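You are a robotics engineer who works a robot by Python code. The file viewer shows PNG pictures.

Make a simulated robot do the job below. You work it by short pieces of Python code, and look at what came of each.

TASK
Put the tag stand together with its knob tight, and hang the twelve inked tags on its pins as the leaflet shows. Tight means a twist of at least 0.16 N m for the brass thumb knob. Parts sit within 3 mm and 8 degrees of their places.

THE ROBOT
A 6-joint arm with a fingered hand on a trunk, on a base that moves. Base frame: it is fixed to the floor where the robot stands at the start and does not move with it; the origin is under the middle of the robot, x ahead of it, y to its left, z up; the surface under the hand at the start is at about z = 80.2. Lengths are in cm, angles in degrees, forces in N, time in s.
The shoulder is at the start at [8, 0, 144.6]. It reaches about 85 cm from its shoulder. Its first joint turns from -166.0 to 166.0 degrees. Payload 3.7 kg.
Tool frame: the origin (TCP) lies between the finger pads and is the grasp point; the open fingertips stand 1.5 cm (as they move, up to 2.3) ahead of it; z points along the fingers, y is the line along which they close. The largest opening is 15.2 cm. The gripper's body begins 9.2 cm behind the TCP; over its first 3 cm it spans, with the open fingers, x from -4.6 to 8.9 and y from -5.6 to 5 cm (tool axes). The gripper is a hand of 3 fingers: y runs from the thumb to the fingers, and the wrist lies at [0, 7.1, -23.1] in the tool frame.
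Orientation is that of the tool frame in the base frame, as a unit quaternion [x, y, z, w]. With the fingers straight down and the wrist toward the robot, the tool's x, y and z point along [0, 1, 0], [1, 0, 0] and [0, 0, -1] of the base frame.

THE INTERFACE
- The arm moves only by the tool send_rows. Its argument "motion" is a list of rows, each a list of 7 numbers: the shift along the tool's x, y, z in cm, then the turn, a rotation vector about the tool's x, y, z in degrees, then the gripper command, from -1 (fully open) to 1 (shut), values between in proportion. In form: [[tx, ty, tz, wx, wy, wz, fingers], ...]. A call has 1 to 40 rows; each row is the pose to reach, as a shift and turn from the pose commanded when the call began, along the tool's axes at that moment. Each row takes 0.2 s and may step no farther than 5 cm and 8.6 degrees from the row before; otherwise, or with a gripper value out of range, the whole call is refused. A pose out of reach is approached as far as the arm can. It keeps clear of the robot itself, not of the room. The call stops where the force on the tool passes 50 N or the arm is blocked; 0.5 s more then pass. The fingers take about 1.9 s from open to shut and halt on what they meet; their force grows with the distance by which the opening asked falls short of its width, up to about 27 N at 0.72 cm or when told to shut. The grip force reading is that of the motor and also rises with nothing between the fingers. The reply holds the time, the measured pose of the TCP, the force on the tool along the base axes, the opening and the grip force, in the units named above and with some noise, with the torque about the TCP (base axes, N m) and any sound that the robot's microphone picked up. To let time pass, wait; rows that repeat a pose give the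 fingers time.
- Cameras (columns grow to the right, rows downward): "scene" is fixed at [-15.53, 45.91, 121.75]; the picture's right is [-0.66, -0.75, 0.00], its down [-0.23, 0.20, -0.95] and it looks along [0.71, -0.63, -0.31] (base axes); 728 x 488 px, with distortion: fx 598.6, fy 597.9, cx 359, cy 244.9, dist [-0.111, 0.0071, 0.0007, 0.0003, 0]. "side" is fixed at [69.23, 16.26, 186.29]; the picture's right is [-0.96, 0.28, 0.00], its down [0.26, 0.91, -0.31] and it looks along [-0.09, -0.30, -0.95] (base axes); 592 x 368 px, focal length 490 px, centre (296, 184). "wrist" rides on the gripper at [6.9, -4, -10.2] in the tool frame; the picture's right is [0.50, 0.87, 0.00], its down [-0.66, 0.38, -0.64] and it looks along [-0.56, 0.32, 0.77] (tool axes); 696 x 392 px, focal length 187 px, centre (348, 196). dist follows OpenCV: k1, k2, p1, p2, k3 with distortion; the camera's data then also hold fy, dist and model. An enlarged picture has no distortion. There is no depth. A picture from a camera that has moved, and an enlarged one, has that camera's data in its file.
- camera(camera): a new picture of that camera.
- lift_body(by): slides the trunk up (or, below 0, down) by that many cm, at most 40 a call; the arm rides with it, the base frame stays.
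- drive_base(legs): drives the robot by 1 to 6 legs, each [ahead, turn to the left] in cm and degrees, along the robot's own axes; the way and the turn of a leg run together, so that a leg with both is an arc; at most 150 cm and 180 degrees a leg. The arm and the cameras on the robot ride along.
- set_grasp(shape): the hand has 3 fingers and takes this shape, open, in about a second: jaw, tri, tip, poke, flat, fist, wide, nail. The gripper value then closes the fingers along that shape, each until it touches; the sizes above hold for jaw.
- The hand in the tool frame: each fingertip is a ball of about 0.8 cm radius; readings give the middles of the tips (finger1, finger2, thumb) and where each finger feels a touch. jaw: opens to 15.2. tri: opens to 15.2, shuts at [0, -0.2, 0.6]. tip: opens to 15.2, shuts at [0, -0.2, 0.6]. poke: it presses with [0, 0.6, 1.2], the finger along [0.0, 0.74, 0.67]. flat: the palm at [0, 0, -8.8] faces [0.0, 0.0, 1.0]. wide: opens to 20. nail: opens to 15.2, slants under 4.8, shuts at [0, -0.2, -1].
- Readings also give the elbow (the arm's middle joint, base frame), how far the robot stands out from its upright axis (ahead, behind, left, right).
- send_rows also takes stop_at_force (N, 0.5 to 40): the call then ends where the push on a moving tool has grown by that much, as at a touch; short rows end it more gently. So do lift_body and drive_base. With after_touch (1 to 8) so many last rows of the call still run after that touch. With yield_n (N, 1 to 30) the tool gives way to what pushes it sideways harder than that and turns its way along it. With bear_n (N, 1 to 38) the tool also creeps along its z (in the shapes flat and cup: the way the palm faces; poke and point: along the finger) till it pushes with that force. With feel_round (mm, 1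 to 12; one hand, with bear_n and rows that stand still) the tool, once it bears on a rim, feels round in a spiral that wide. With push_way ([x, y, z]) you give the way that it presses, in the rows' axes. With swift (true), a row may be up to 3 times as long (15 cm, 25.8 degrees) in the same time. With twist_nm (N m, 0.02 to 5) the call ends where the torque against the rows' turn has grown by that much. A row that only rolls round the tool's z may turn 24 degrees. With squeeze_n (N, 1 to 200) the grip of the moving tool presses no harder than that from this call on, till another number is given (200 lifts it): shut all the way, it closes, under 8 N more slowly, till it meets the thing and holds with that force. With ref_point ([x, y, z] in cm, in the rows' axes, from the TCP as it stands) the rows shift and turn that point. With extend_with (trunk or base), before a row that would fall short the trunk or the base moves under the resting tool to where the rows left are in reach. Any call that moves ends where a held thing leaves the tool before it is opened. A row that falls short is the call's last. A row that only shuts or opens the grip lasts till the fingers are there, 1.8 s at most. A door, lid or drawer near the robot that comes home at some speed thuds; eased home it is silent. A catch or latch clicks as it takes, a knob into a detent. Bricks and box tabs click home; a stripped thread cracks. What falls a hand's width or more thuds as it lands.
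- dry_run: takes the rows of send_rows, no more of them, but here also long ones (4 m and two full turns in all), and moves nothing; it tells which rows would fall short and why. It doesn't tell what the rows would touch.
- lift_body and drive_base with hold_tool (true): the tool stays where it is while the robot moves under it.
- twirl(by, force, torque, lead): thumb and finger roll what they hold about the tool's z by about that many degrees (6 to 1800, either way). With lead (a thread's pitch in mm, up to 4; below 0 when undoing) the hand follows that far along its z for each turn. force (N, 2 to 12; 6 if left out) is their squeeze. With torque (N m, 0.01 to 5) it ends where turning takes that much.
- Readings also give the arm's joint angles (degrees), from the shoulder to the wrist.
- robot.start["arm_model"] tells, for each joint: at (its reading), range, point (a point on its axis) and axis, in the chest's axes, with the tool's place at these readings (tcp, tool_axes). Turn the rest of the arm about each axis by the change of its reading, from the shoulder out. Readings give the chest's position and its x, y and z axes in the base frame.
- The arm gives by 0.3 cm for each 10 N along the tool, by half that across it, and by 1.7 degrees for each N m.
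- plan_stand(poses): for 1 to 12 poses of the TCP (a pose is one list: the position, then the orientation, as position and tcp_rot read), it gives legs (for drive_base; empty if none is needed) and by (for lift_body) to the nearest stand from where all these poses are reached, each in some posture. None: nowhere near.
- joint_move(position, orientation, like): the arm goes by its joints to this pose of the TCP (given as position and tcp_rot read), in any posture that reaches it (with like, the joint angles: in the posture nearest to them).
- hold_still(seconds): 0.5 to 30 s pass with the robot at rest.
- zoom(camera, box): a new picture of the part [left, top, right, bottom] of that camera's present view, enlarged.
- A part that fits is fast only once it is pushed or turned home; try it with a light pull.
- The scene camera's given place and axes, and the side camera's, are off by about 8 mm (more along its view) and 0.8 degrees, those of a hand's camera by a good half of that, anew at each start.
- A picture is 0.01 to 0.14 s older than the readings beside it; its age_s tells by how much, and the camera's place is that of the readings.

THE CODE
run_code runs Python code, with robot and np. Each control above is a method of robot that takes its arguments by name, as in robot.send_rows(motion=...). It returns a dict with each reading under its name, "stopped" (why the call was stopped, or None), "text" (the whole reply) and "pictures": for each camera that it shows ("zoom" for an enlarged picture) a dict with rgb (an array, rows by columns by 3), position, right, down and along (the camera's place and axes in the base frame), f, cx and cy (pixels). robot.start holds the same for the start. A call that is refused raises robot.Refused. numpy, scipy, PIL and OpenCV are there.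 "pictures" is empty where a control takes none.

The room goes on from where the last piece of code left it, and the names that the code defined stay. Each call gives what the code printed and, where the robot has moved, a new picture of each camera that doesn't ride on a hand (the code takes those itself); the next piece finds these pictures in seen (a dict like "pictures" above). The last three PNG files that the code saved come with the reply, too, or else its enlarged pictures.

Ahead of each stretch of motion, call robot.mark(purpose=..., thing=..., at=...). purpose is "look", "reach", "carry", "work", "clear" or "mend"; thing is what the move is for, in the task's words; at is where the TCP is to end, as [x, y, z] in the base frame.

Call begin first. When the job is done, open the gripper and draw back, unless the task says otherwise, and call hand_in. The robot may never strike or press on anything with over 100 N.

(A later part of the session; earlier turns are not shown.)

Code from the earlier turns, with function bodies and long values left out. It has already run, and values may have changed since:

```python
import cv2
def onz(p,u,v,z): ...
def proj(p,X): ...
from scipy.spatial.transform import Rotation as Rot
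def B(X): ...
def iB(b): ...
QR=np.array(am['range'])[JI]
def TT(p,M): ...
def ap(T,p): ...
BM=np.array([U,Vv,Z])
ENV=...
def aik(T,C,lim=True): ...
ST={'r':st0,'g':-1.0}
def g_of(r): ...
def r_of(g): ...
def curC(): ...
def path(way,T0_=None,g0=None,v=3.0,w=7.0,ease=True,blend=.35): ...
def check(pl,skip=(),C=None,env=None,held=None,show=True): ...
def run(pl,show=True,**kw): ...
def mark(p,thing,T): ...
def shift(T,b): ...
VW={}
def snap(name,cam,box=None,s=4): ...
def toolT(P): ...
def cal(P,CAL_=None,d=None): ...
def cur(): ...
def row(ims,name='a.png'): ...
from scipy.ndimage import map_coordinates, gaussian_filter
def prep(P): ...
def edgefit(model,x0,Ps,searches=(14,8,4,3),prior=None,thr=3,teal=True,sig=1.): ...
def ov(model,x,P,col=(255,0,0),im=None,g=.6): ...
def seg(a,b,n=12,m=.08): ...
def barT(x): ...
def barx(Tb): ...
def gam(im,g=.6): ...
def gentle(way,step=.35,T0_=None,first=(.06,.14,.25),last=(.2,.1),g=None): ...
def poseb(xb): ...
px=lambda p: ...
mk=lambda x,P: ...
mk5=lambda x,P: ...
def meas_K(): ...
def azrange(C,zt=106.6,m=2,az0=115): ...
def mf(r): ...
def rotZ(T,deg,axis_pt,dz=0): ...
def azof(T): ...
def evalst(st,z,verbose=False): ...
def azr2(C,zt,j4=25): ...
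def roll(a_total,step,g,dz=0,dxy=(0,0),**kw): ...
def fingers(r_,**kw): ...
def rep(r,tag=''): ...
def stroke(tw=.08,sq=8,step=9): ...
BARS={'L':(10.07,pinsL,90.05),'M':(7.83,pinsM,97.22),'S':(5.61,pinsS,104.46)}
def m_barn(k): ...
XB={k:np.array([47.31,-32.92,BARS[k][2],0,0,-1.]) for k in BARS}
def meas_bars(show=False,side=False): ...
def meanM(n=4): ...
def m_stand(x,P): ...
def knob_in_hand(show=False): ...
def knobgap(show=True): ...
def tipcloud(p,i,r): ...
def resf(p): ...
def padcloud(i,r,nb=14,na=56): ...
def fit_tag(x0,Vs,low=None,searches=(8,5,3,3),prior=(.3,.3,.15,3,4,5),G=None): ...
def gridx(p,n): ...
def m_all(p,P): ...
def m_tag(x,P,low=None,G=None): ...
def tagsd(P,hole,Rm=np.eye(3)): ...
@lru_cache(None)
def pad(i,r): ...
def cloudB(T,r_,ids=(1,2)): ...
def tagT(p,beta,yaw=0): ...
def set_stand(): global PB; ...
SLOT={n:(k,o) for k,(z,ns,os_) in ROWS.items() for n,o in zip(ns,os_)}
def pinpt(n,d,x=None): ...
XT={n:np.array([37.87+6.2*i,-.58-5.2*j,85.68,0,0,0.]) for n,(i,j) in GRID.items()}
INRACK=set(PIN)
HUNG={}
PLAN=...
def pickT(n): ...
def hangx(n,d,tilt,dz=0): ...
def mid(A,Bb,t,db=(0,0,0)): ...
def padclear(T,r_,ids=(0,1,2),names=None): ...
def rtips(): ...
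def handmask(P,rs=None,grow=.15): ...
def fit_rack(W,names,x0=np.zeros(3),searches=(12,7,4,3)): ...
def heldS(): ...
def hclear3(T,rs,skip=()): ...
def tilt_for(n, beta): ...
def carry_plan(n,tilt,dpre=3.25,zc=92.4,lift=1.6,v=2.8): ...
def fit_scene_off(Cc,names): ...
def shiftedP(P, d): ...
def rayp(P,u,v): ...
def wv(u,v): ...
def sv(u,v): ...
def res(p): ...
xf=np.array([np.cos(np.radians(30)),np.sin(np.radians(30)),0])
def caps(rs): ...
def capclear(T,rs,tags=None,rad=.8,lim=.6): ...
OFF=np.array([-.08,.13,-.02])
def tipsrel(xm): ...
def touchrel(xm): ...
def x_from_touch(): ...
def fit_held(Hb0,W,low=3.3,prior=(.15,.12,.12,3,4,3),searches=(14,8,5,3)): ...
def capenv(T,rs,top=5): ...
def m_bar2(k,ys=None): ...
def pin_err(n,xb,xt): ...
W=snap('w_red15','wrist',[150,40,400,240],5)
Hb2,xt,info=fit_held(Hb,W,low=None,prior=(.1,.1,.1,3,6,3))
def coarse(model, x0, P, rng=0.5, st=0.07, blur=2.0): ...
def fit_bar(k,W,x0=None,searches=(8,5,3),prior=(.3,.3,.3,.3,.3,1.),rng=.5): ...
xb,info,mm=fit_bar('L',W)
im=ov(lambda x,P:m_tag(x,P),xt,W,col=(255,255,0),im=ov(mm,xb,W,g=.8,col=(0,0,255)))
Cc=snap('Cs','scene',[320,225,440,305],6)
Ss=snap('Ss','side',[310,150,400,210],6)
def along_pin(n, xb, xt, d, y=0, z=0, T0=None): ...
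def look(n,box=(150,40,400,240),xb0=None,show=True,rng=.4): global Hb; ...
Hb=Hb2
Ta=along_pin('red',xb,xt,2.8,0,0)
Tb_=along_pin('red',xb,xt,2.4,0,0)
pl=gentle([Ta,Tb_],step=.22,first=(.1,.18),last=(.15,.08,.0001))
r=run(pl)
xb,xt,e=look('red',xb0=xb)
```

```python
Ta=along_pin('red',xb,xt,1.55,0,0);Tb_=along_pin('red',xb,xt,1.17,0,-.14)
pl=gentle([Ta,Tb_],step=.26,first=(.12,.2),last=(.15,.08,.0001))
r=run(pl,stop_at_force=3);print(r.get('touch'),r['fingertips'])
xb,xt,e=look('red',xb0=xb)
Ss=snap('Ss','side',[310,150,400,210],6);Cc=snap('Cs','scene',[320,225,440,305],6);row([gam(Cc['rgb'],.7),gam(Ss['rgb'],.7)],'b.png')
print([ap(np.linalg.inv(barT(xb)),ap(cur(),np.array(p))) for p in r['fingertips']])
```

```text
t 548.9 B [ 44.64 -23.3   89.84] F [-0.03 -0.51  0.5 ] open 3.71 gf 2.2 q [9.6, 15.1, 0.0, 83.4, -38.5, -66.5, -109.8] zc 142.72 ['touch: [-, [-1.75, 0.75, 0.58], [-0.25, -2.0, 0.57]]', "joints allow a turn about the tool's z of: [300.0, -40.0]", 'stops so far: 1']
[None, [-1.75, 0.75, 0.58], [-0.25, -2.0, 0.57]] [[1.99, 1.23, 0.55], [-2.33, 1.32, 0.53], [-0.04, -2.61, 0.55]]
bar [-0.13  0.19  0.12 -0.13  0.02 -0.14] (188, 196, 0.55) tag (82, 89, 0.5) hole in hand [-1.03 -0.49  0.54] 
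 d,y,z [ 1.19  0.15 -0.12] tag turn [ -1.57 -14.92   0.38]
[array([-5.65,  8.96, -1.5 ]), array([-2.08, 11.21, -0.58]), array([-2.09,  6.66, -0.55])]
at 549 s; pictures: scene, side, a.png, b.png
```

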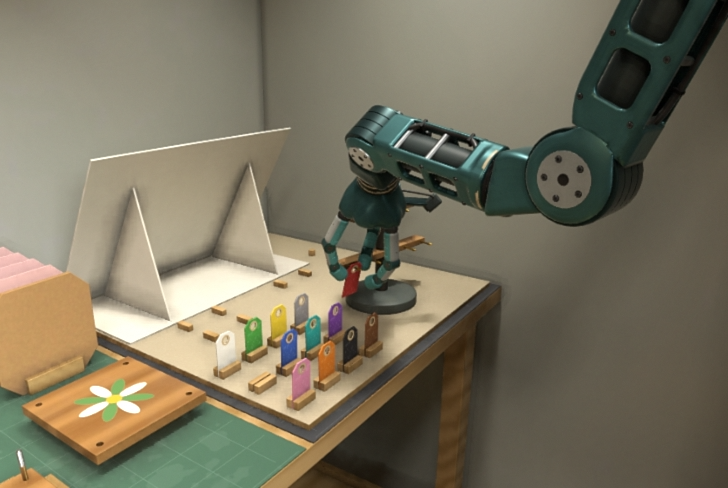

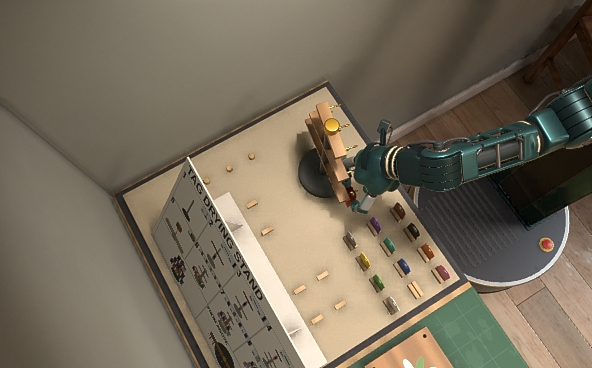

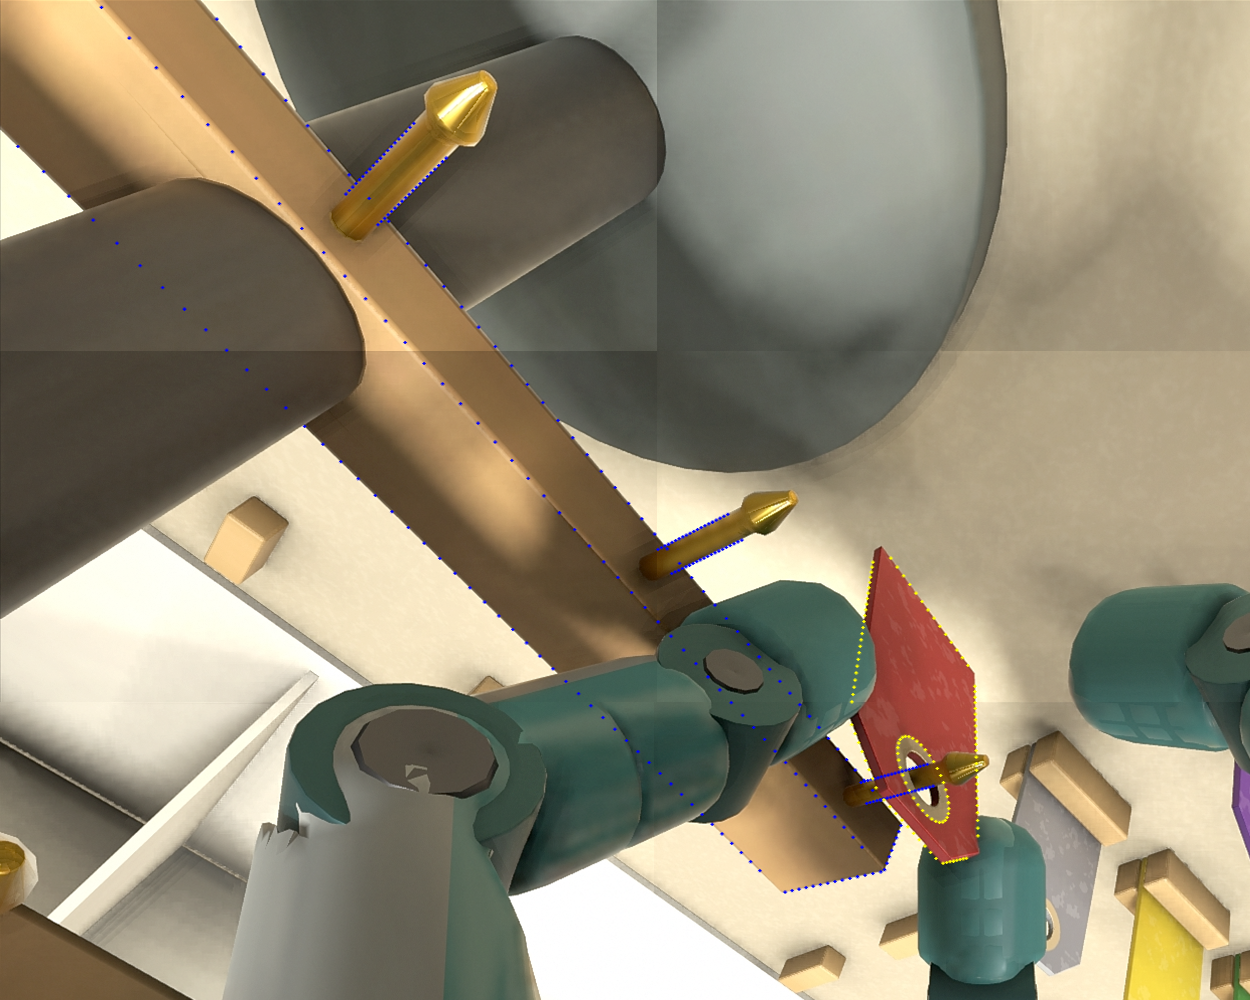

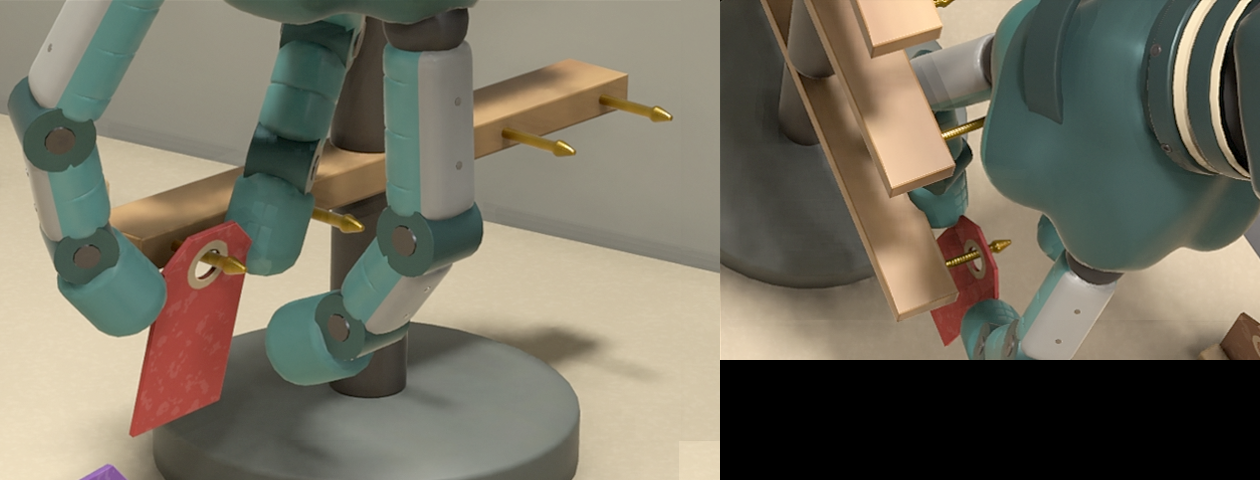

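```python
PT=-xf*1.42+[0,0,.57]
PLAN['teal']=(-6,0,0,14,1.0)
def bshift(T,xb,dd,dy=0,dz=0):
    T=T.copy();T[:3,3]+=barT(xb)[:3,:3]@np.array([-dd,dy,dz]);return T
def release_plan(xb,e,ro=3.1,back=2.6,up=.8):
    T0=cur();g=g_of(ro)
    pl=[(bshift(T0,xb,.03,-e[1]*.5),g),(bshift(T0,xb,.12,-e[1]*.8),g),(bshift(T0,xb,.35,-e[1]*.8),g),(bshift(T0,xb,.9,-e[1]*.8,.05),g),(bshift(T0,xb,1.7,-e[1]*.8,.25),g),(bshift(T0,xb,back,-e[1]*.8,up),g)]
    return pl
def hang_env(n,d):
    k=SLOT[n][0];Rm=Rot.from_euler('z',XB[k][5],degrees=True).as_matrix();p=pinpt(n,d)
    ENV[n]=('b',p+[0,0,-.285-1.9],[.1,1.6,2.9],Rm);HUNG[n]=d
def fly_plan(n,T0,g0,zmin=89.6,pre=2.0,ro=2.95):
    Tp=shift(pickT(n),OFF);Tpre=shift(Tp,[0,0,pre])
    a=B(T0[:3,3]);b=B(Tpre[:3,3]);L=np.linalg.norm(b[:2]-a[:2])
    w1=mid(T0,Tpre,min(.3,3/L),[-.8,0,0]);w1[2,3]=max(a[2]+.3 if a[2]<93 else w1[2,3],zmin)
    w2=mid(T0,Tpre,1-min(.25,2/L));w2[:3,:3]=Tpre[:3,:3];w2[2,3]=max(w2[2,3],b[2]+1.6)
    pl=path([(w1,g0),(w2,g_of(ro)),(Tpre,g_of(ro))],T0_=T0,g0=g0,v=3.0,w=7)
    return Tp,pl+[pl[-1]]
OFF=np.array([-.07,.1,0.])
XB['L']=XB['L']+[-.1,.2,.1,0,0,-.15];set_stand()
pl1=release_plan(xb,e)
for T,g in pl1:print(capenv(T,r_of(g),2))
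hang_env('red',1.3)
Tp,pl2=fly_plan('teal',pl1[-1][0],pl1[-1][1]);o,bad=check(pl2)
print(capclear(pickT('teal'),2.95))
```

```text
[(-0.04, 'barL', 'thd'), (0.17, 'pM3', 'th1')]
[(0.05, 'barL', 'thd'), (0.21, 'pM3', 'th1')]
[(0.21, 'pM3', 'th1'), (0.28, 'barL', 'thd')]
[(0.31, 'pL3', 'thd'), (0.35, 'pM3', 'th1')]
[(0.42, 'pL3', 'thd'), (0.76, 'pM3', 'th2')]
[(0.88, 'pM2', 'th4'), (0.94, 'pL3', 'tht')]
rows 7 unreach [] clear [(-0.0, 'blue', 'f2', 5), (0.14, 'purple', 'th', 5), (0.27, 'teal', 'th', 5), (0.42, 'teal', 'f2', 4), (0.54, 'pM3', 'th', 0)]
  qmin [  -5.   11.   72.  -37.  -84. -121.] qmax [   8.   23.   92.  -35.  -72. -114.] maxstep [4. 4. 7. 1. 5. 3.]
{'f1-black': 0.33, 'f2-teal': 0.15, 'f2-blue': 0.01, 'th-teal': 0.15, 'th-purple': -0.05}
at 549 s; pictures: none, as the robot has not moved
```

```python
def fly_ok(pl):
    w=min([(min(capclear(shift(T,-OFF),r_of(g),rad=1.0,lim=5).values() or [5]),i) for i,(T,g) in enumerate(pl)]);print('rack clearance',w);return w[0]
def look_rack(n,box=(110,20,420,230),s=4,x0=None,show=True):
    W=snap('w_rack','wrist',list(box),s);handmask(W,grow=.05);Pc=cal(W)
    def inview(m):
        uv=proj(Pc,iB(XT[m][:3]+[0,0,-1.]));return 0<uv[0]<W['rgb'].shape[1] and 0<uv[1]<W['rgb'].shape[0]
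    names=[m for m in INRACK if inview(m)]
    x0=OFF if x0 is None else x0
    _,_,model=fit_rack(W,names,x0,searches=(3,))
    x1,_=coarse(lambda x,P:model(x[:3],P),np.r_[x0,0,0,0],W,.36,.06)
    x,info,model=fit_rack(W,names,x1[:3],searches=(7,4,3))
    xm,i2=fit_tag(XT[n]+np.r_[x,0,0,0],[W],low=3.3,prior=(.1,.15,.02,1,3,1));print(names,x,info,n,xm-XT[n]-np.r_[x,0,0,0],i2)
    if show:row([ov(lambda x,P:m_tag(x,P,3.3),xm,W,im=ov(model,x,W,g=1),col=(255,255,0))],'a.png')
    return x,xm
if fly_ok(pl2)>.2:
    mark('clear','red tag',pl1[-1][0]);r=run(pl1)
    if not r['stopped']:
        Tp,pl2=fly_plan('teal',cur(),ST['g']);mark('reach','teal tag',Tp);r=run(pl2)
        x,xm=look_rack('teal')
        Cc=snap('Cs','scene',[320,225,440,305],6);Ss=snap('Ss','side',[310,150,400,210],6);row([gam(Cc['rgb'],.7),gam(Ss['rgb'],.7)],'b.png')
```

```text
rack clearance (0.89, 4)
t 551.2 B [ 41.95 -23.09  90.55] F [-0.17  0.15 -1.3 ] open 4.62 gf 0.2 q [9.9, 10.6, 0.0, 91.5, -37.4, -69.1, -112.5] zc 142.72 ["joints allow a turn about the tool's z of: [80.0, -40.0]", 'stops so far: 1']
t 553.0 B [ 42.7  -10.92  88.42] F [-0.45 -0.5   0.2 ] open 4.36 gf 0.0 q [-5.3, 23.0, 0.0, 72.7, -35.2, -83.4, -117.3] zc 142.72 ["joints allow a turn about the tool's z of: [80.0, -50.0]", 'stops so far: 1']
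['yellow', 'teal', 'grey', 'orange', 'blue', 'purple', 'black', 'brown'] [-0.05  0.24  0.1 ] (421, 440, 0.59) teal [ 0.06  0.03  0.   11.59 -4.7   0.41] (62, 67, 0.57)
at 553 s; pictures: scene, side, a.png, b.png
```

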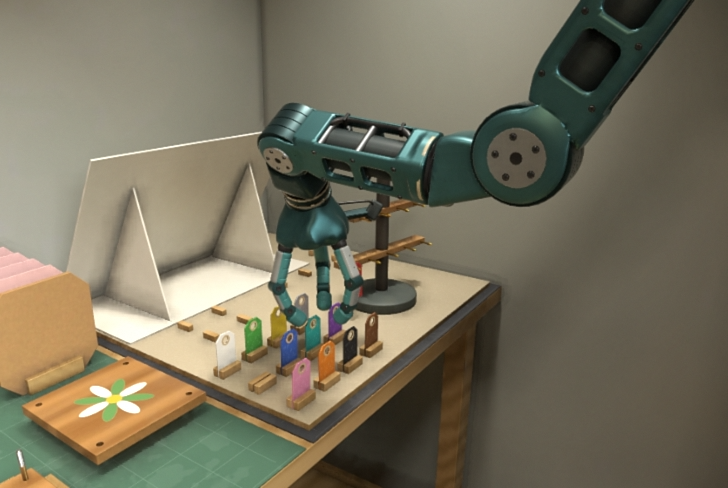

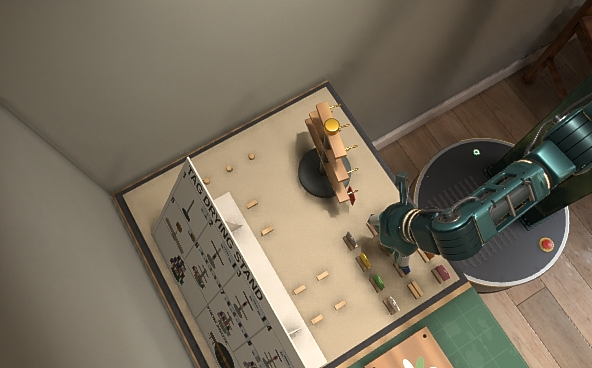

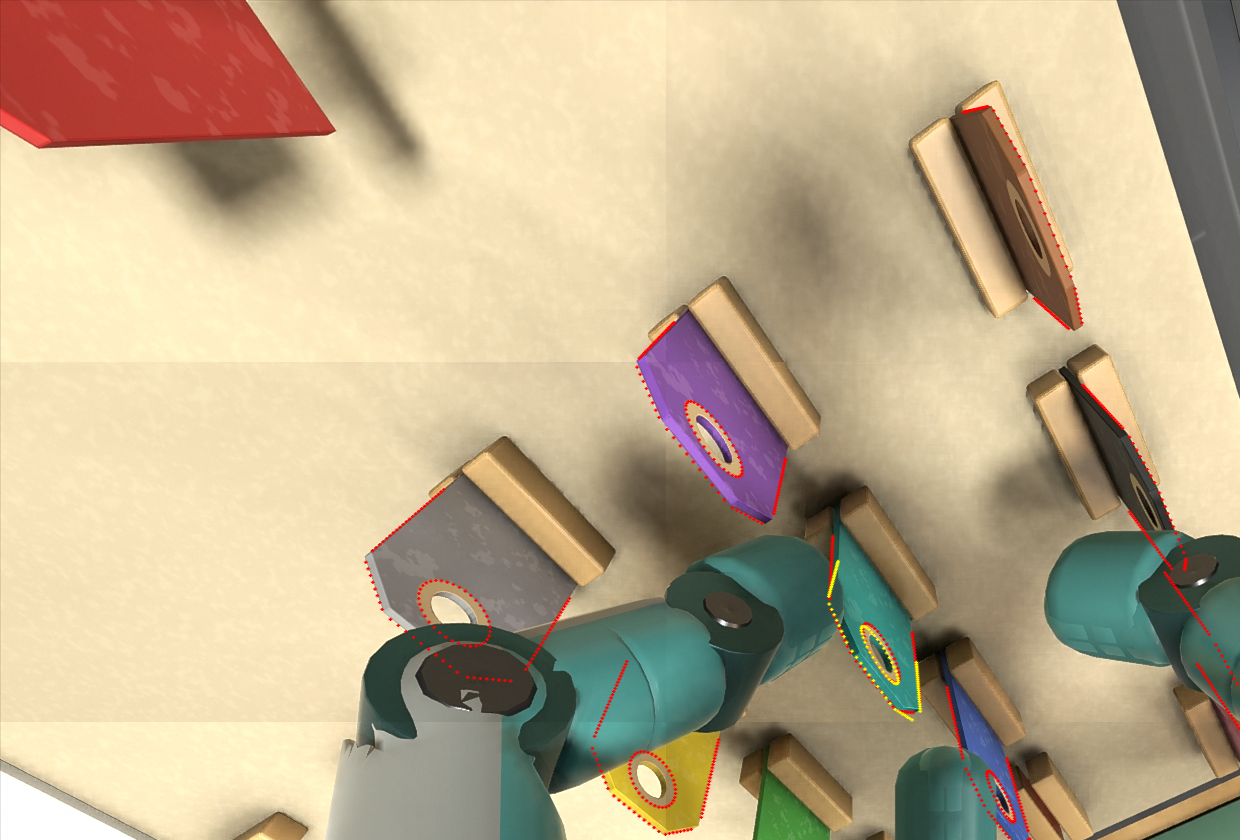

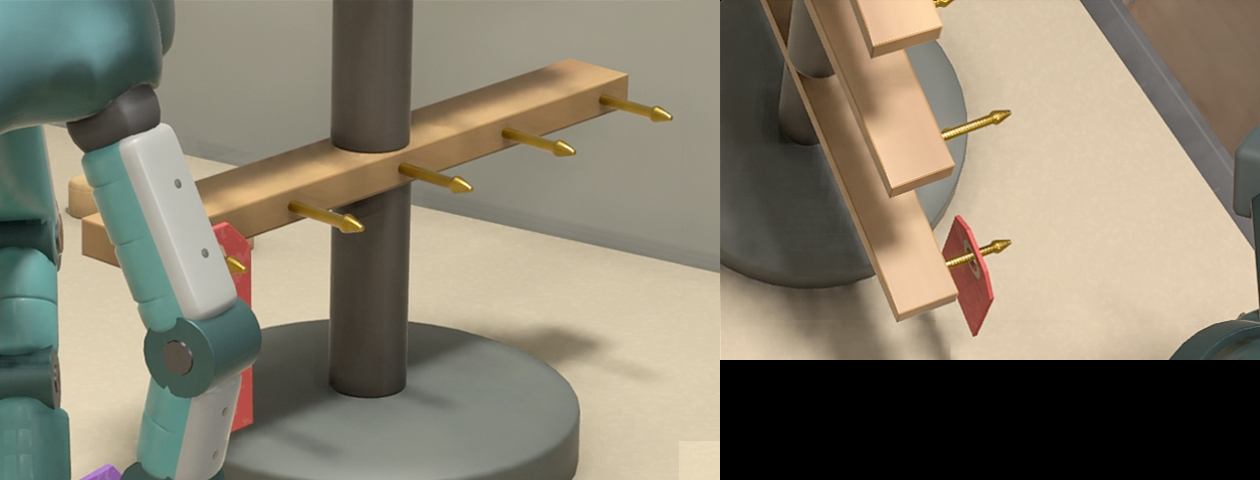

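```python
def meas_hung(n,Vs,show=False):
    k,o=SLOT[n];out=[]
    xbs=[]
    for P in Vs:
        xb_,_=edgefit(m_barn(k),XB[k],[P],searches=(10,6,3,3),prior=[.15,.15,.15,.1,.1,.5]);xbs.append(xb_);P['xb']=xb_
    def pose(p,xb_):return barx(barT(xb_)@TT(np.array([-1.095-p[0],o+p[1],-.5+p[2]]),Rot.from_rotvec(np.radians(p[3:])).as_matrix()))
    p0=np.array([HUNG.get(n,1.1),0,-.285,0,0,0.])
    for P in Vs:P['tc']=ap(np.linalg.inv(barT(pose(p0,P['xb']))),cal(P)['position'])
    md=lambda p,P:m_tag(pose(p,P['xb']),P);best=None
    for d0 in (.6,.85,1.1,1.35,1.6):
        p,info=edgefit(md,np.r_[d0,p0[1:]],Vs,searches=(7,4,3),prior=[.3,.03,.03,3,3,8],teal=False)
        if best is None or info[0]>best[1][0]:best=(p,info)
    print(n,'d,y,z,roll,tilt,yaw',best[0],best[1])
    return best[0],md
Ss['cam']='side';p,md=meas_hung('red',[Ss]);row([cv2.resize(ov(md,p,Ss,col=(255,255,0)),None,fx=2,fy=2)],'b.png');hang_env('red',p[0])
def descend(n,xm,dy=0.03):
    b,dz,off,_,_=PLAN[n];Tp=tagT(xm[:3]+[off,dy,dz+.04],b)
    pl=gentle([Tp],step=.45,first=(.2,.35),last=(.2,.1,.0001))
    o,bad=check(pl,skip=tuple(INRACK)+tuple('h'+m for m in INRACK))
    if bad or o[0][0]<.3:print('NOT RUN');return
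    r=run(pl,stop_at_force=4);print(r.get('touch'));return r
xm=XT['teal']+np.r_[x,0,0,0]
r=descend('teal',xm)
x,xm_=look_rack('teal',box=(150,60,420,250),x0=x);xm=XT['teal']+np.r_[x,0,0,0];print(tipsrel(xm))
```

```text
red d,y,z,roll,tilt,yaw [ 1.16  0.08 -0.29 -1.85  0.26 -1.25] (108, 113, 0.41)
rows 8 unreach [] clear [(3.78, 'table', 'th', 6), (5.15, 'red', 'th', 4), (5.69, 'hred', 'f2', 6), (5.86, 'barL', 'th', 4), (13.1, 'column', 'arm', 0)]
  qmin [  -6.   23.   68.  -36.  -83. -117.] qmax [  -5.   24.   72.  -35.  -80. -114.] maxstep [0. 0. 1. 0. 1. 1.]
t 554.8 B [ 42.68 -10.86  86.5 ] F [-0.51  0.03 -0.4 ] open 4.36 gf 0.1 q [-5.5, 23.7, 0.0, 67.1, -35.7, -79.9, -113.9] zc 142.72 ["joints allow a turn about the tool's z of: [60.0, -50.0]", 'stops so far: 1']
None
['yellow', 'teal', 'grey', 'blue', 'purple', 'black', 'brown'] [0.02 0.14 0.05] (287, 323, 0.6) teal [ 0.08  0.    0.    1.84  0.1  -0.21] (60, 66, 0.31)
[[-4.23  0.11  0.27]
 [ 0.16  2.62  0.07]
 [ 0.07 -2.48 -0.1 ]]
at 555 s; pictures: scene, side, b.png, a.png
```

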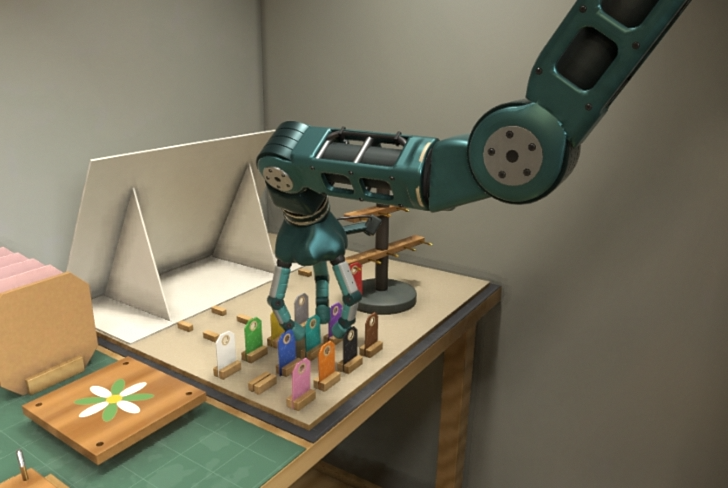

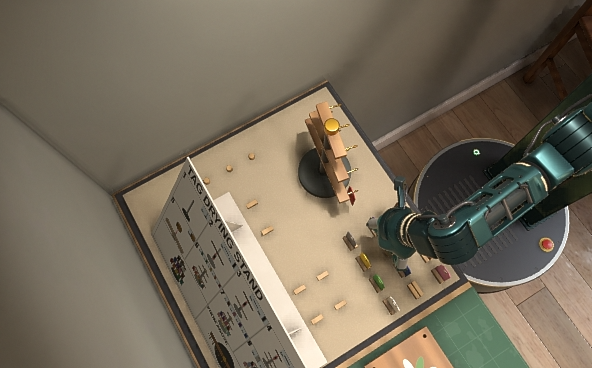

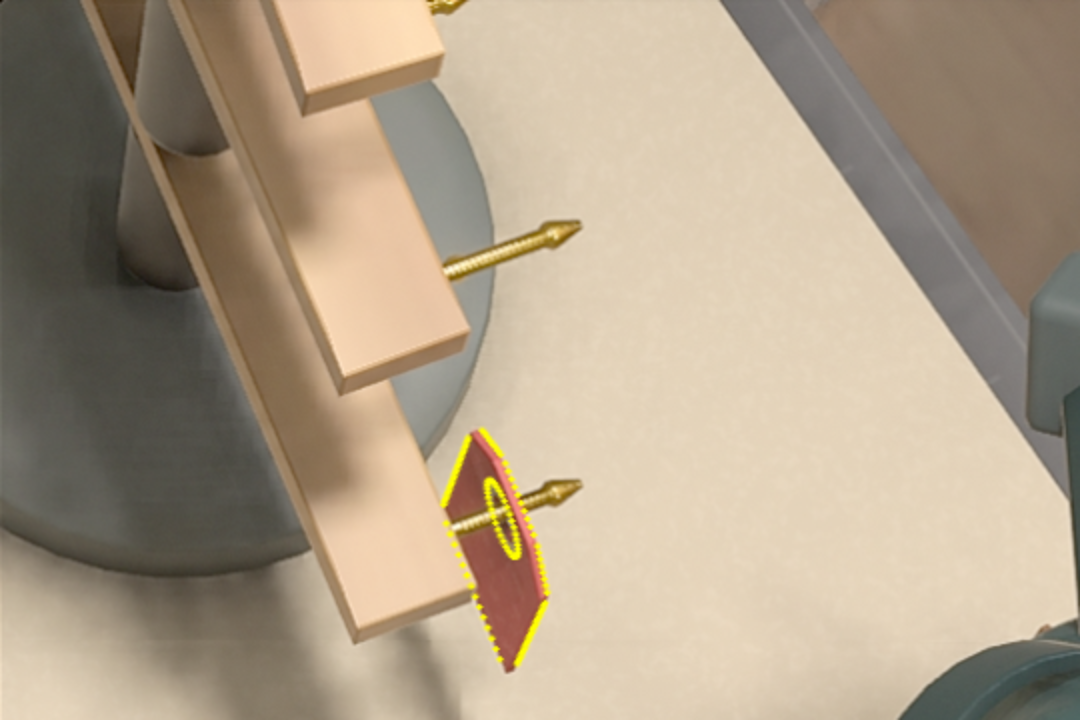

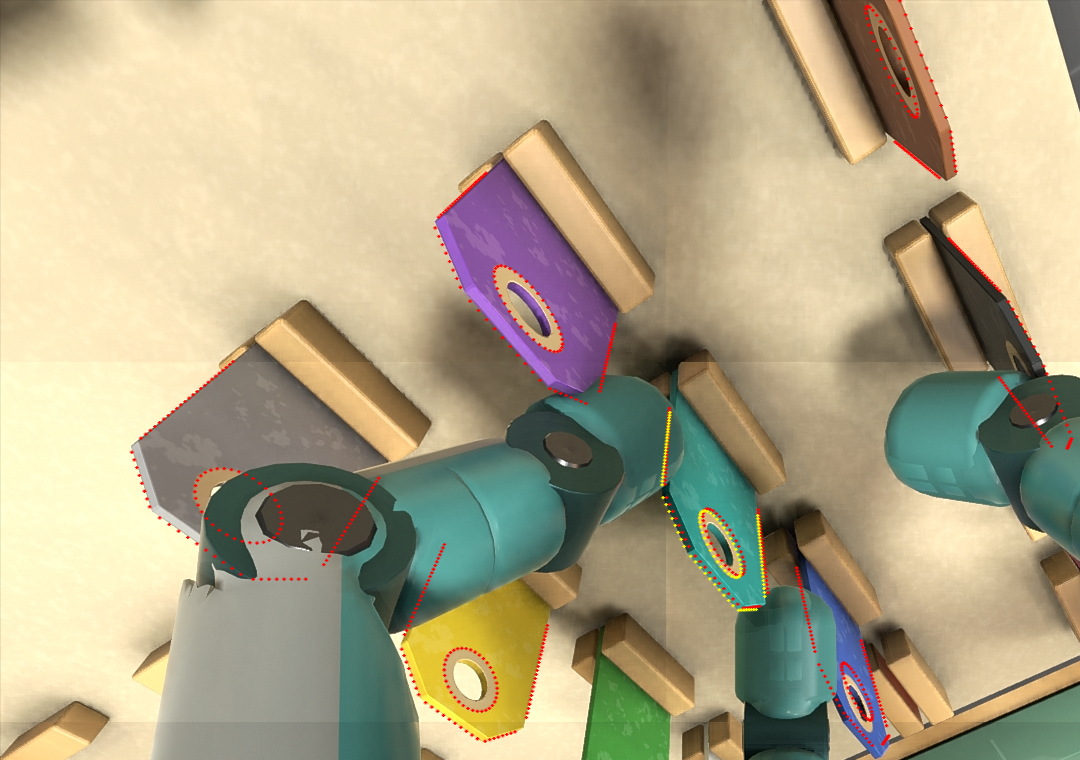

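```python
def close_on(n,xm,trim=(0,0,0)):
    global Hb
    H0=np.linalg.inv(cur())@barT(xm)
    T1=shift(cur(),trim);r=run([(T1,g_of(2.3))]*3,squeeze_n=2,show=False);rep(r);t=r.get('touch');print(t,r['fingertips'])
    return held_from_touch(H0,3.3)
def held_from_touch(H0,low):
    global Hb
    r=ST['r'];t=r.get('touch')
    if not t or isinstance(t[1],(str,type(None))) or isinstance(t[2],(str,type(None))):print('NO PAIR TOUCH');return
    H1=H0.copy();m=(np.array(t[1])+np.array(t[2]))/2;dd=m-H0[:3,3];ex,ey=H0[:3,0],H0[:3,1];H1[:3,3]+=ex*(dd@ex)+ey*(dd@ey+.1)
    W=snap('w_held','wrist',[290,120,406,235],6);handmask(W,grow=-.05)
    Hb,xt,info=fit_held(H1,W,low=low,prior=(.08,.08,.08,2,3,2),searches=(10,6,4,3));print('hole',Hb[:3,3],'depth',Hb[:3,3]@xf,xt,info);print(tipsrel(xt),touchrel(xt))
    row([ov(lambda x,P:m_tag(x,P,low),xt,W,col=(255,255,0),g=.8)],'a.png');return xt
xt=close_on('teal',xm,[0,-.05,-.05])
```

```text
t 556.0 az 119.7 B [ 42.73 -10.86  86.52] F [ 0.68 -0.18 -0.2 ] M [0.0, -0.03, 0.02] gf 2.4 r [2.26 2.6  2.6 ] None []
[None, [-1.81, 0.72, 0.61], [-0.16, -1.94, 0.63]] [[1.94, 1.15, 0.53], [-2.23, 1.33, 0.64], [0.11, -2.6, 0.64]]
hole [-1.05 -0.47  0.56] depth -1.1433612410666623 [ 43.91 -10.65  85.75  -0.51  -3.47   3.01] (37, 41, 0.43)
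[[-3.35  0.09  0.59]
 [ 0.23  2.14 -0.08]
 [-0.09 -2.42 -0.11]] [None, [0.13, 1.41, -0.05], [-0.14, -1.71, -0.08]]
at 556 s; pictures: scene, side, a.png
```

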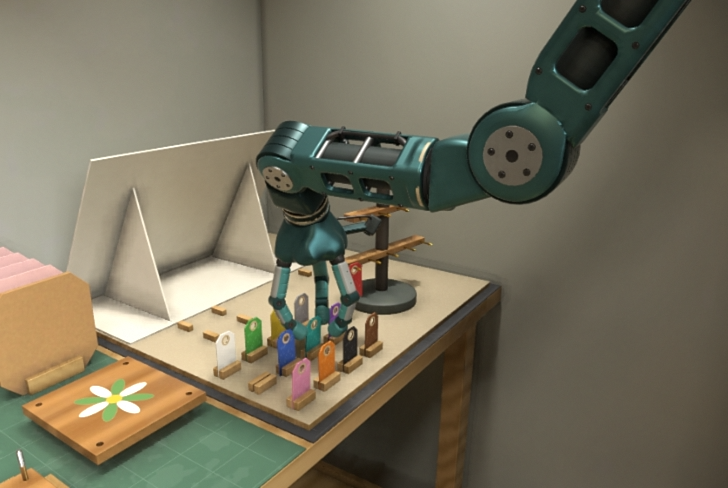

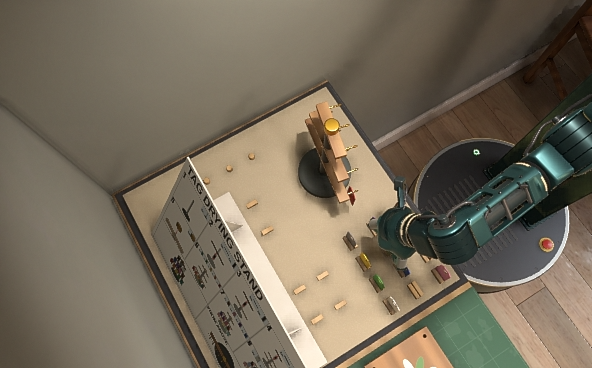

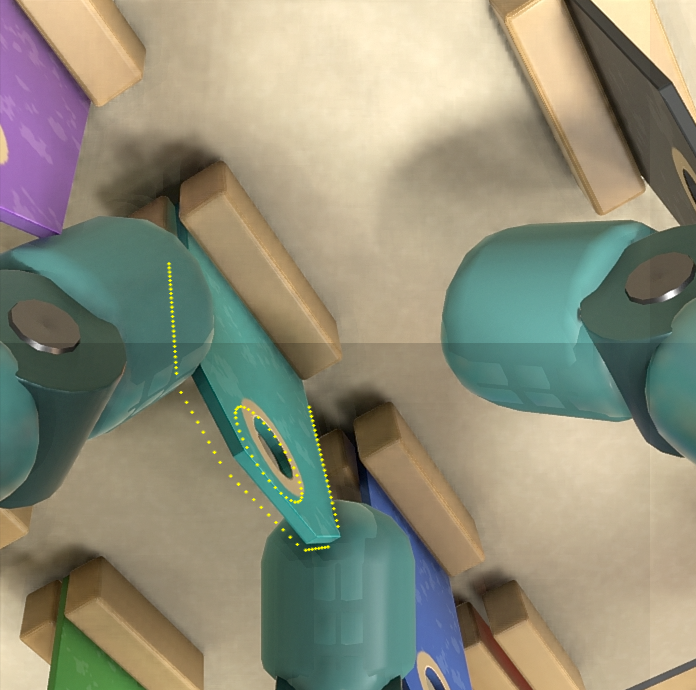

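```python
def fit_held2(H0,W,low,rng=.24,prior=(.08,.08,.08,2,3,2)):
    T=toolT(W);x0=barx(T@H0);W['tc']=ap(np.linalg.inv(barT(x0)),cal(W)['position']);best=None
    for dt in(-3,0,3):
        xa=barx(barT(x0)@TT(np.zeros(3),Rot.from_euler('y',dt,degrees=True).as_matrix()))
        x1,s=coarse(lambda x,P:m_tag(x,P,low),xa,W,rng,rng/8,blur=1.2)
        if best is None or s>best[0]:best=(s,x1)
    xm,info=fit_tag(best[1],[W],low=low,prior=prior,searches=(5,4,3));return np.linalg.inv(T)@barT(xm),xm,info
def held_from_touch(H0,low):
    global Hb
    r=ST['r'];t=r.get('touch')
    if not t or isinstance(t[1],(str,type(None))) or isinstance(t[2],(str,type(None))):print('NO PAIR TOUCH');return
    H1=H0.copy();m=(np.array(t[1])+np.array(t[2]))/2;dd=m-H0[:3,3];ex,ey=H0[:3,0],H0[:3,1];H1[:3,3]+=ex*(dd@ex)+ey*(dd@ey+.1)
    H1[:3,:3]=H1[:3,:3]@Rot.from_euler('y',np.clip((dd@ex)/4.8,-.07,.07)).as_matrix()
    W=snap('w_held','wrist',[290,120,406,235],6);handmask(W,grow=-.05)
    Hb,xt,info=fit_held2(H1,W,low,rng=.16);print('hole',Hb[:3,3],'depth',Hb[:3,3]@xf,xt,info);print(tipsrel(xt),touchrel(xt))
    row([ov(lambda x,P:m_tag(x,P,low),xt,W,col=(255,255,0),g=.8)],'a.png');return xt
H0=np.linalg.inv(toolT(VW['w_rack']))@barT(xm)
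xt=held_from_touch(H0,3.3)
```

```text
hole [-1.04 -0.41  0.73] depth -1.1105537716304166 [ 43.86 -10.61  85.59   2.51  -4.38   0.02] (53, 59, 0.27)
[[-3.27 -0.1   0.81]
 [ 0.17  2.1  -0.03]
 [ 0.11 -2.46  0.18]] [None, [0.12, 1.37, 0.04], [0.01, -1.76, 0.17]]
at 556 s; pictures: a.png
```

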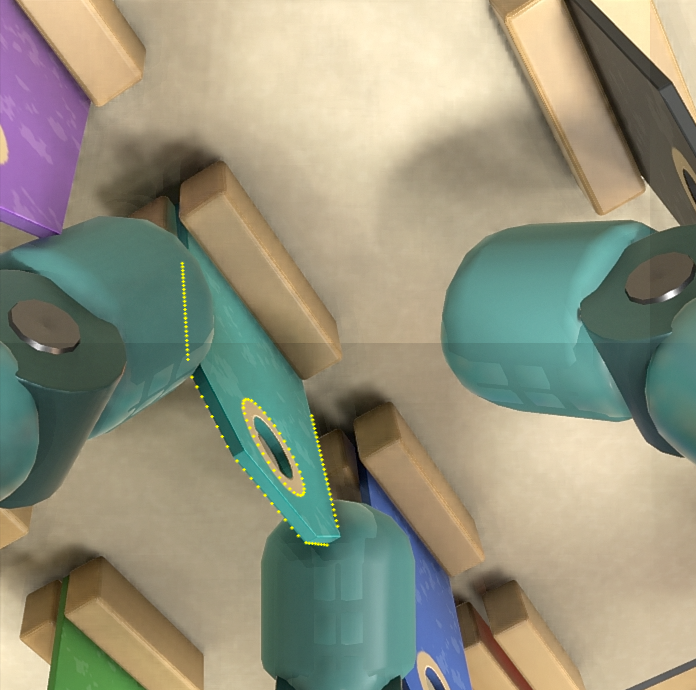

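```python
n='teal'
Hb[:3,3]+=Hb[:3,:3]@np.array([0,-.09,.11])
INRACK.discard(n);ENV.pop(n,None)
for b in(12,13,14,15):
    tl=tilt_for(n,b);T=poseb(hangx(n,1.15,tl));print(b,tl,capenv(T,[2.3,2.62,2.62],4),aik(T,curC()).round())
tl=tilt_for(n,13.5)
pl=carry_plan(n,tl,lift=1.5,zc=92.5)
o,bad=check(pl[4:],skip=('h'+n,),held=heldS())
for T,g in pl:print(barx(T@Hb).round(1))
```

```text
12 22.25 [(-0.04, 'barL', 'f2d'), (0.08, 'barM', 'f23'), (0.58, 'pS0', 'body'), (0.63, 'pL1', 'f2d')] [  33.   24.   71.  -27.  -53. -131.]
13 23.25 [(-0.03, 'barL', 'f2d'), (0.16, 'barM', 'f23'), (0.63, 'pL1', 'f2d'), (0.69, 'pM0', 'f21')] [  33.   23.   72.  -27.  -52. -130.]
14 24.25 [(-0.01, 'barL', 'f2d'), (0.24, 'barM', 'f23'), (0.64, 'pL1', 'f2d'), (0.68, 'pM0', 'f21')] [  33.   23.   72.  -27.  -51. -130.]
15 25.25 [(-0.0, 'barL', 'f2d'), (0.32, 'barM', 'f23'), (0.65, 'pL1', 'f2d'), (0.68, 'pM0', 'f21')] [  34.   22.   73.  -26.  -51. -130.]
rows 16 unreach [] clear [(0.54, 'pL1', 'f2', 14), (0.6, 'pL0', 'held', 14), (0.97, 'pL0', 'f2', 14), (1.0, 'purple', 'held', 2), (1.01, 'blue', 'f2', 0)]
  qmin [  -6.   11.   74.  -38.  -89. -135.] qmax [  35.   24.   96.  -24.  -53. -117.] maxstep [4. 4. 7. 2. 4. 3.]
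[ 43.8 -10.7  85.8   2.5  -4.4   0. ]
[ 43.8 -10.7  86.1   2.5  -4.4   0. ]
[ 43.8 -10.7  86.6   2.5  -4.4   0. ]
[ 43.8 -10.7  87.2   2.5  -4.4   0. ]
[ 43.8 -10.7  88.5   2.5  -4.4   0. ]
[ 43.7 -11.5  91.    2.1  -5.9  -0.8]
[ 43.4 -13.3  92.5   1.4  -9.1  -2.5]
[ 42.9 -16.   92.5   0.2 -13.7  -5. ]
[ 42.4 -18.7  92.4  -0.7 -17.7  -7.2]
[ 41.9 -21.3  92.2  -1.3 -20.   -8.4]
[ 41.4 -23.9  91.9  -1.4 -20.6  -8.8]
[ 40.9 -26.6  91.5  -1.6 -21.1  -9. ]
[ 40.4 -29.2  91.2  -1.7 -21.6  -9.3]
[ 40.  -31.8  90.8  -1.8 -22.1  -9.5]
[ 39.5 -34.4  90.4  -1.9 -22.6  -9.8]
[ 39.  -37.   90.1  -2.  -23.1 -10.1]
[ 38.5 -39.6  89.7  -2.2 -23.6 -10.3]
[ 39.6 -40.4  89.6  -2.2 -23.7 -10.4]
[ 40.6 -40.6  89.6  -2.2 -23.7 -10.4]
[ 40.6 -40.6  89.6  -2.2 -23.7 -10.4]
at 556 s; pictures: none, as the robot has not moved
```

```python
ow,_=check(pl[4:]+[(poseb(hangx(n,1.1,tl)),g_of(3.1))],env={'wall':ENV['wall']})
tl=tilt_for(n,13);pl=carry_plan(n,tl,lift=1.5,zc=92.5)
if not bad and o[0][0]>.3 and ow[0][0]>2:
    mark('carry','teal tag',poseb(hangx(n,1.15,tl)))
    r=run(pl);print(r.get('touch'),r['fingertips'])
    W=snap('w_full','wrist');handmask(W)
    xe=barx(cur()@Hb)
    im=ov(lambda x,P:m_tag(x,P),xe,W,col=(255,255,0),g=.8);im=ov(m_barn('L'),XB['L'],W,im=im,col=(0,0,255))
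    row([cv2.resize(im,None,fx=2,fy=2)])
```

```text
rows 17 unreach [] clear [(5.42, 'wall', 'cam', 16), (11.3, 'column', 'arm', 8), (16.86, 'wall', 'wrist', 16), (37.89, 'wall', 'upper', 4)]
  qmin [  -6.   11.   72.  -38.  -89. -135.] qmax [  35.   24.   96.  -24.  -52. -117.] maxstep [4. 4. 7. 2. 4. 3.]
t 559.0 B [ 39.89 -24.94  92.1 ] F [-0.48 -1.01 -0.1 ] open 3.26 gf 1.6 q [13.0, 10.9, 0.0, 95.8, -35.0, -74.2, -121.2] zc 142.66 ["joints allow a turn about the tool's z of: [70.0, -40.0]", 'stops so far: 1', 'stopped in row 13: the held thing left the tool; the commanded pose is now the measured one']
None [[1.94, 1.15, 0.53], [-1.92, 1.08, 0.49], [-0.01, -2.36, 0.59]]
at 559 s; pictures: scene, side, a.png
```

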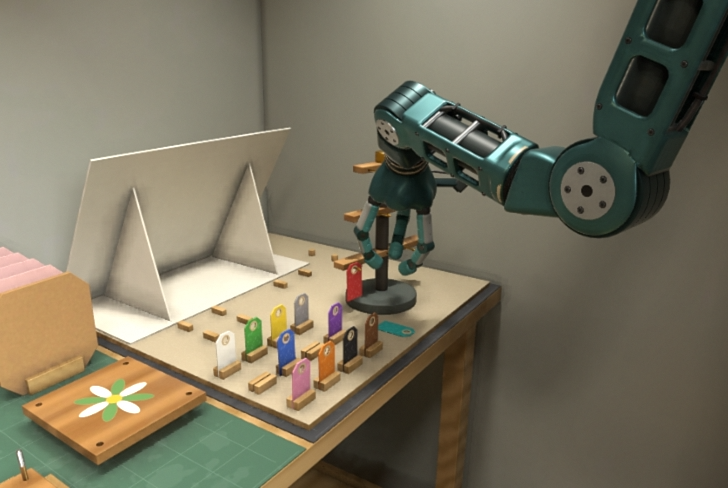

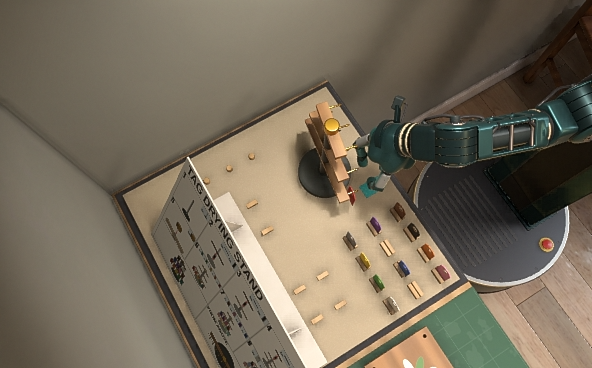

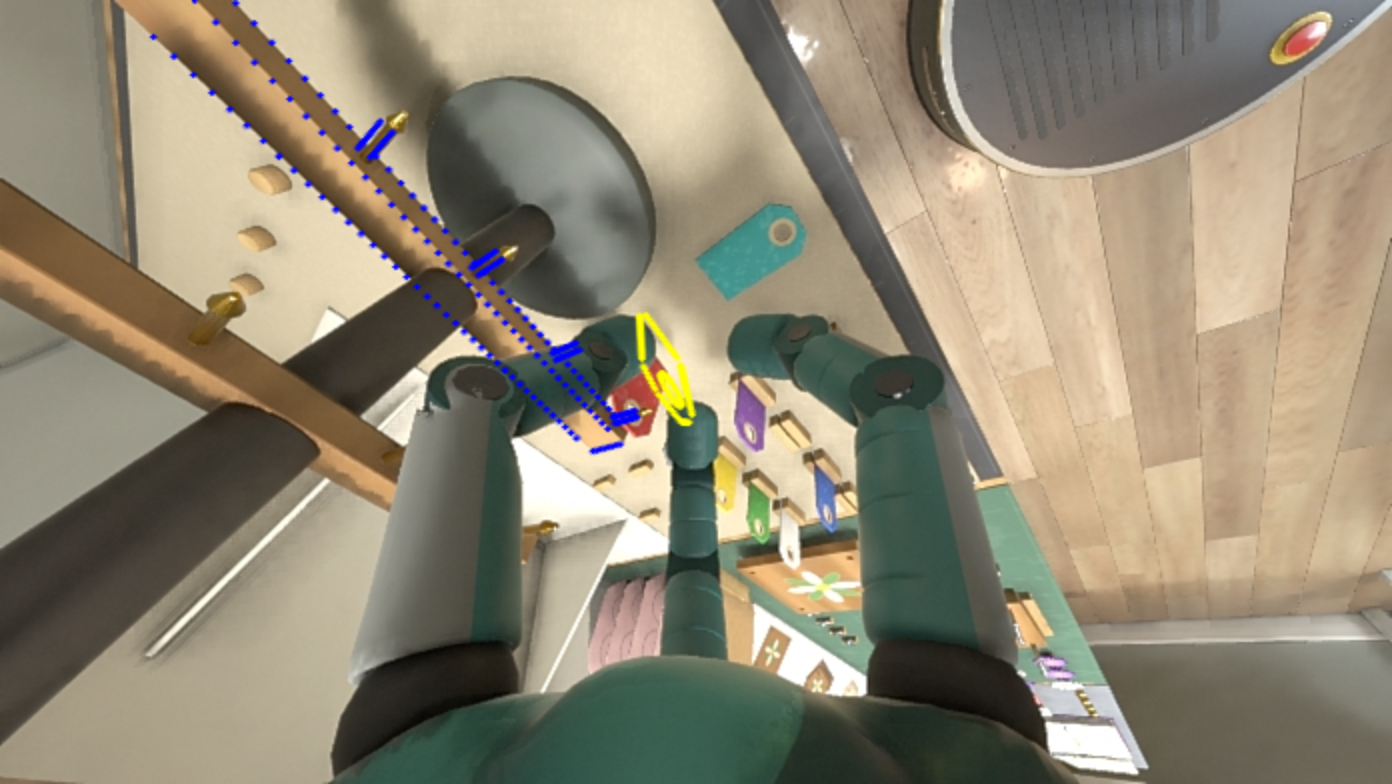

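```python
print(ST['r']['text'])
W=snap('w_flat','wrist',[320,80,436,165],6);handmask(W)
Cc=snap('Cs','scene',[330,290,450,370],6);Ss=snap('Ss','side',[335,150,433,211],6)
Pw=cal(W)
def flatx(c,ang,z=80.84):
    # hole at c, tag's top end towards azimuth ang, face up
    zt=np.array([np.cos(np.radians(ang)),np.sin(np.radians(ang)),0]);xt_=np.array([0,0,-1.]);return np.r_[c[0],c[1],z,np.degrees(Rot.from_matrix(np.c_[xt_,np.cross(zt,xt_),zt]).as_rotvec())]
Wf=cal(VW['w_full']);h=B(onz(Wf,782/2,232/2,80.93));bt=B(onz(Wf,712/2,279/2,80.93));print(h,bt,np.linalg.norm(h-bt))
ang=np.degrees(np.arctan2(*(h-bt)[1::-1]));p0=np.r_[h[:2],ang]
md=lambda p,P:m_tag(flatx(p[:2],p[2]),P)
for P in(W,Cc):
    P['tc']=ap(np.linalg.inv(barT(flatx(h,ang))),cal(P)['position']);p,info=edgefit(md,p0,[P],searches=(20,10,5,3),prior=[.5,.5,5],teal=False);print(P['cam'],p,info);P['p']=p
row([ov(md,W['p'],W,g=.8),ov(md,Cc['p'],Cc,g=.8)],'a.png');row([gam(Ss['rgb'],.8)],'b.png')
print(QR)
old={k:XB[k].copy() for k in XB}
```

```text
time_s: 559.0
position: [45.04, -13.59, 92.1]
tcp_rot: [-0.303, 0.949, -0.037, 0.083]
contact_force: [-0.2, -1.1, -0.1]
moment: [0.0, 0.0, 0.0]
opening: 3.26
grasp_force: 1.6
shape: tip
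fingertips: [[1.94, 1.15, 0.53], [-1.92, 1.08, 0.49], [-0.01, -2.36, 0.59]]
joint angles: [13.0, 10.9, 0.0, 95.8, -35.0, -74.2, -121.2]
elbow: [10.5, -8.18, 109.99]
joints allow a turn about the tool's z of: [70.0, -40.0]
trunk travel left (down, up): [-78.7, 5.3]
robot x, y, heading: [-6.85, -10.38, 14.4]
stands out: [53.7, 26.8, 30.4, 30.4]
chest position: [-6.95, -10.4, 142.66]
chest axes: [[0.9678, 0.2515, -0.0002], [-0.2515, 0.9678, -0.001], [0.0, 0.001, 1.0]]
stops so far: 1
stopped in row 13: the held thing left the tool; the commanded pose is now the measured one
[ 36.7  -24.1   80.93] [ 41.42 -24.17  80.93] 4.717356746737643
wrist [ 36.72 -24.05 180.12] (87, 88, 0.54)
scene [ 36.84 -24.41 179.89] (106, 106, 0.44)
[[-164.  164.]
 [ -66.  124.]
 [   2.  147.]
 [-164.  164.]
 [-115.   55.]
 [-172.  172.]]
at 559 s; pictures: a.png, b.png
```

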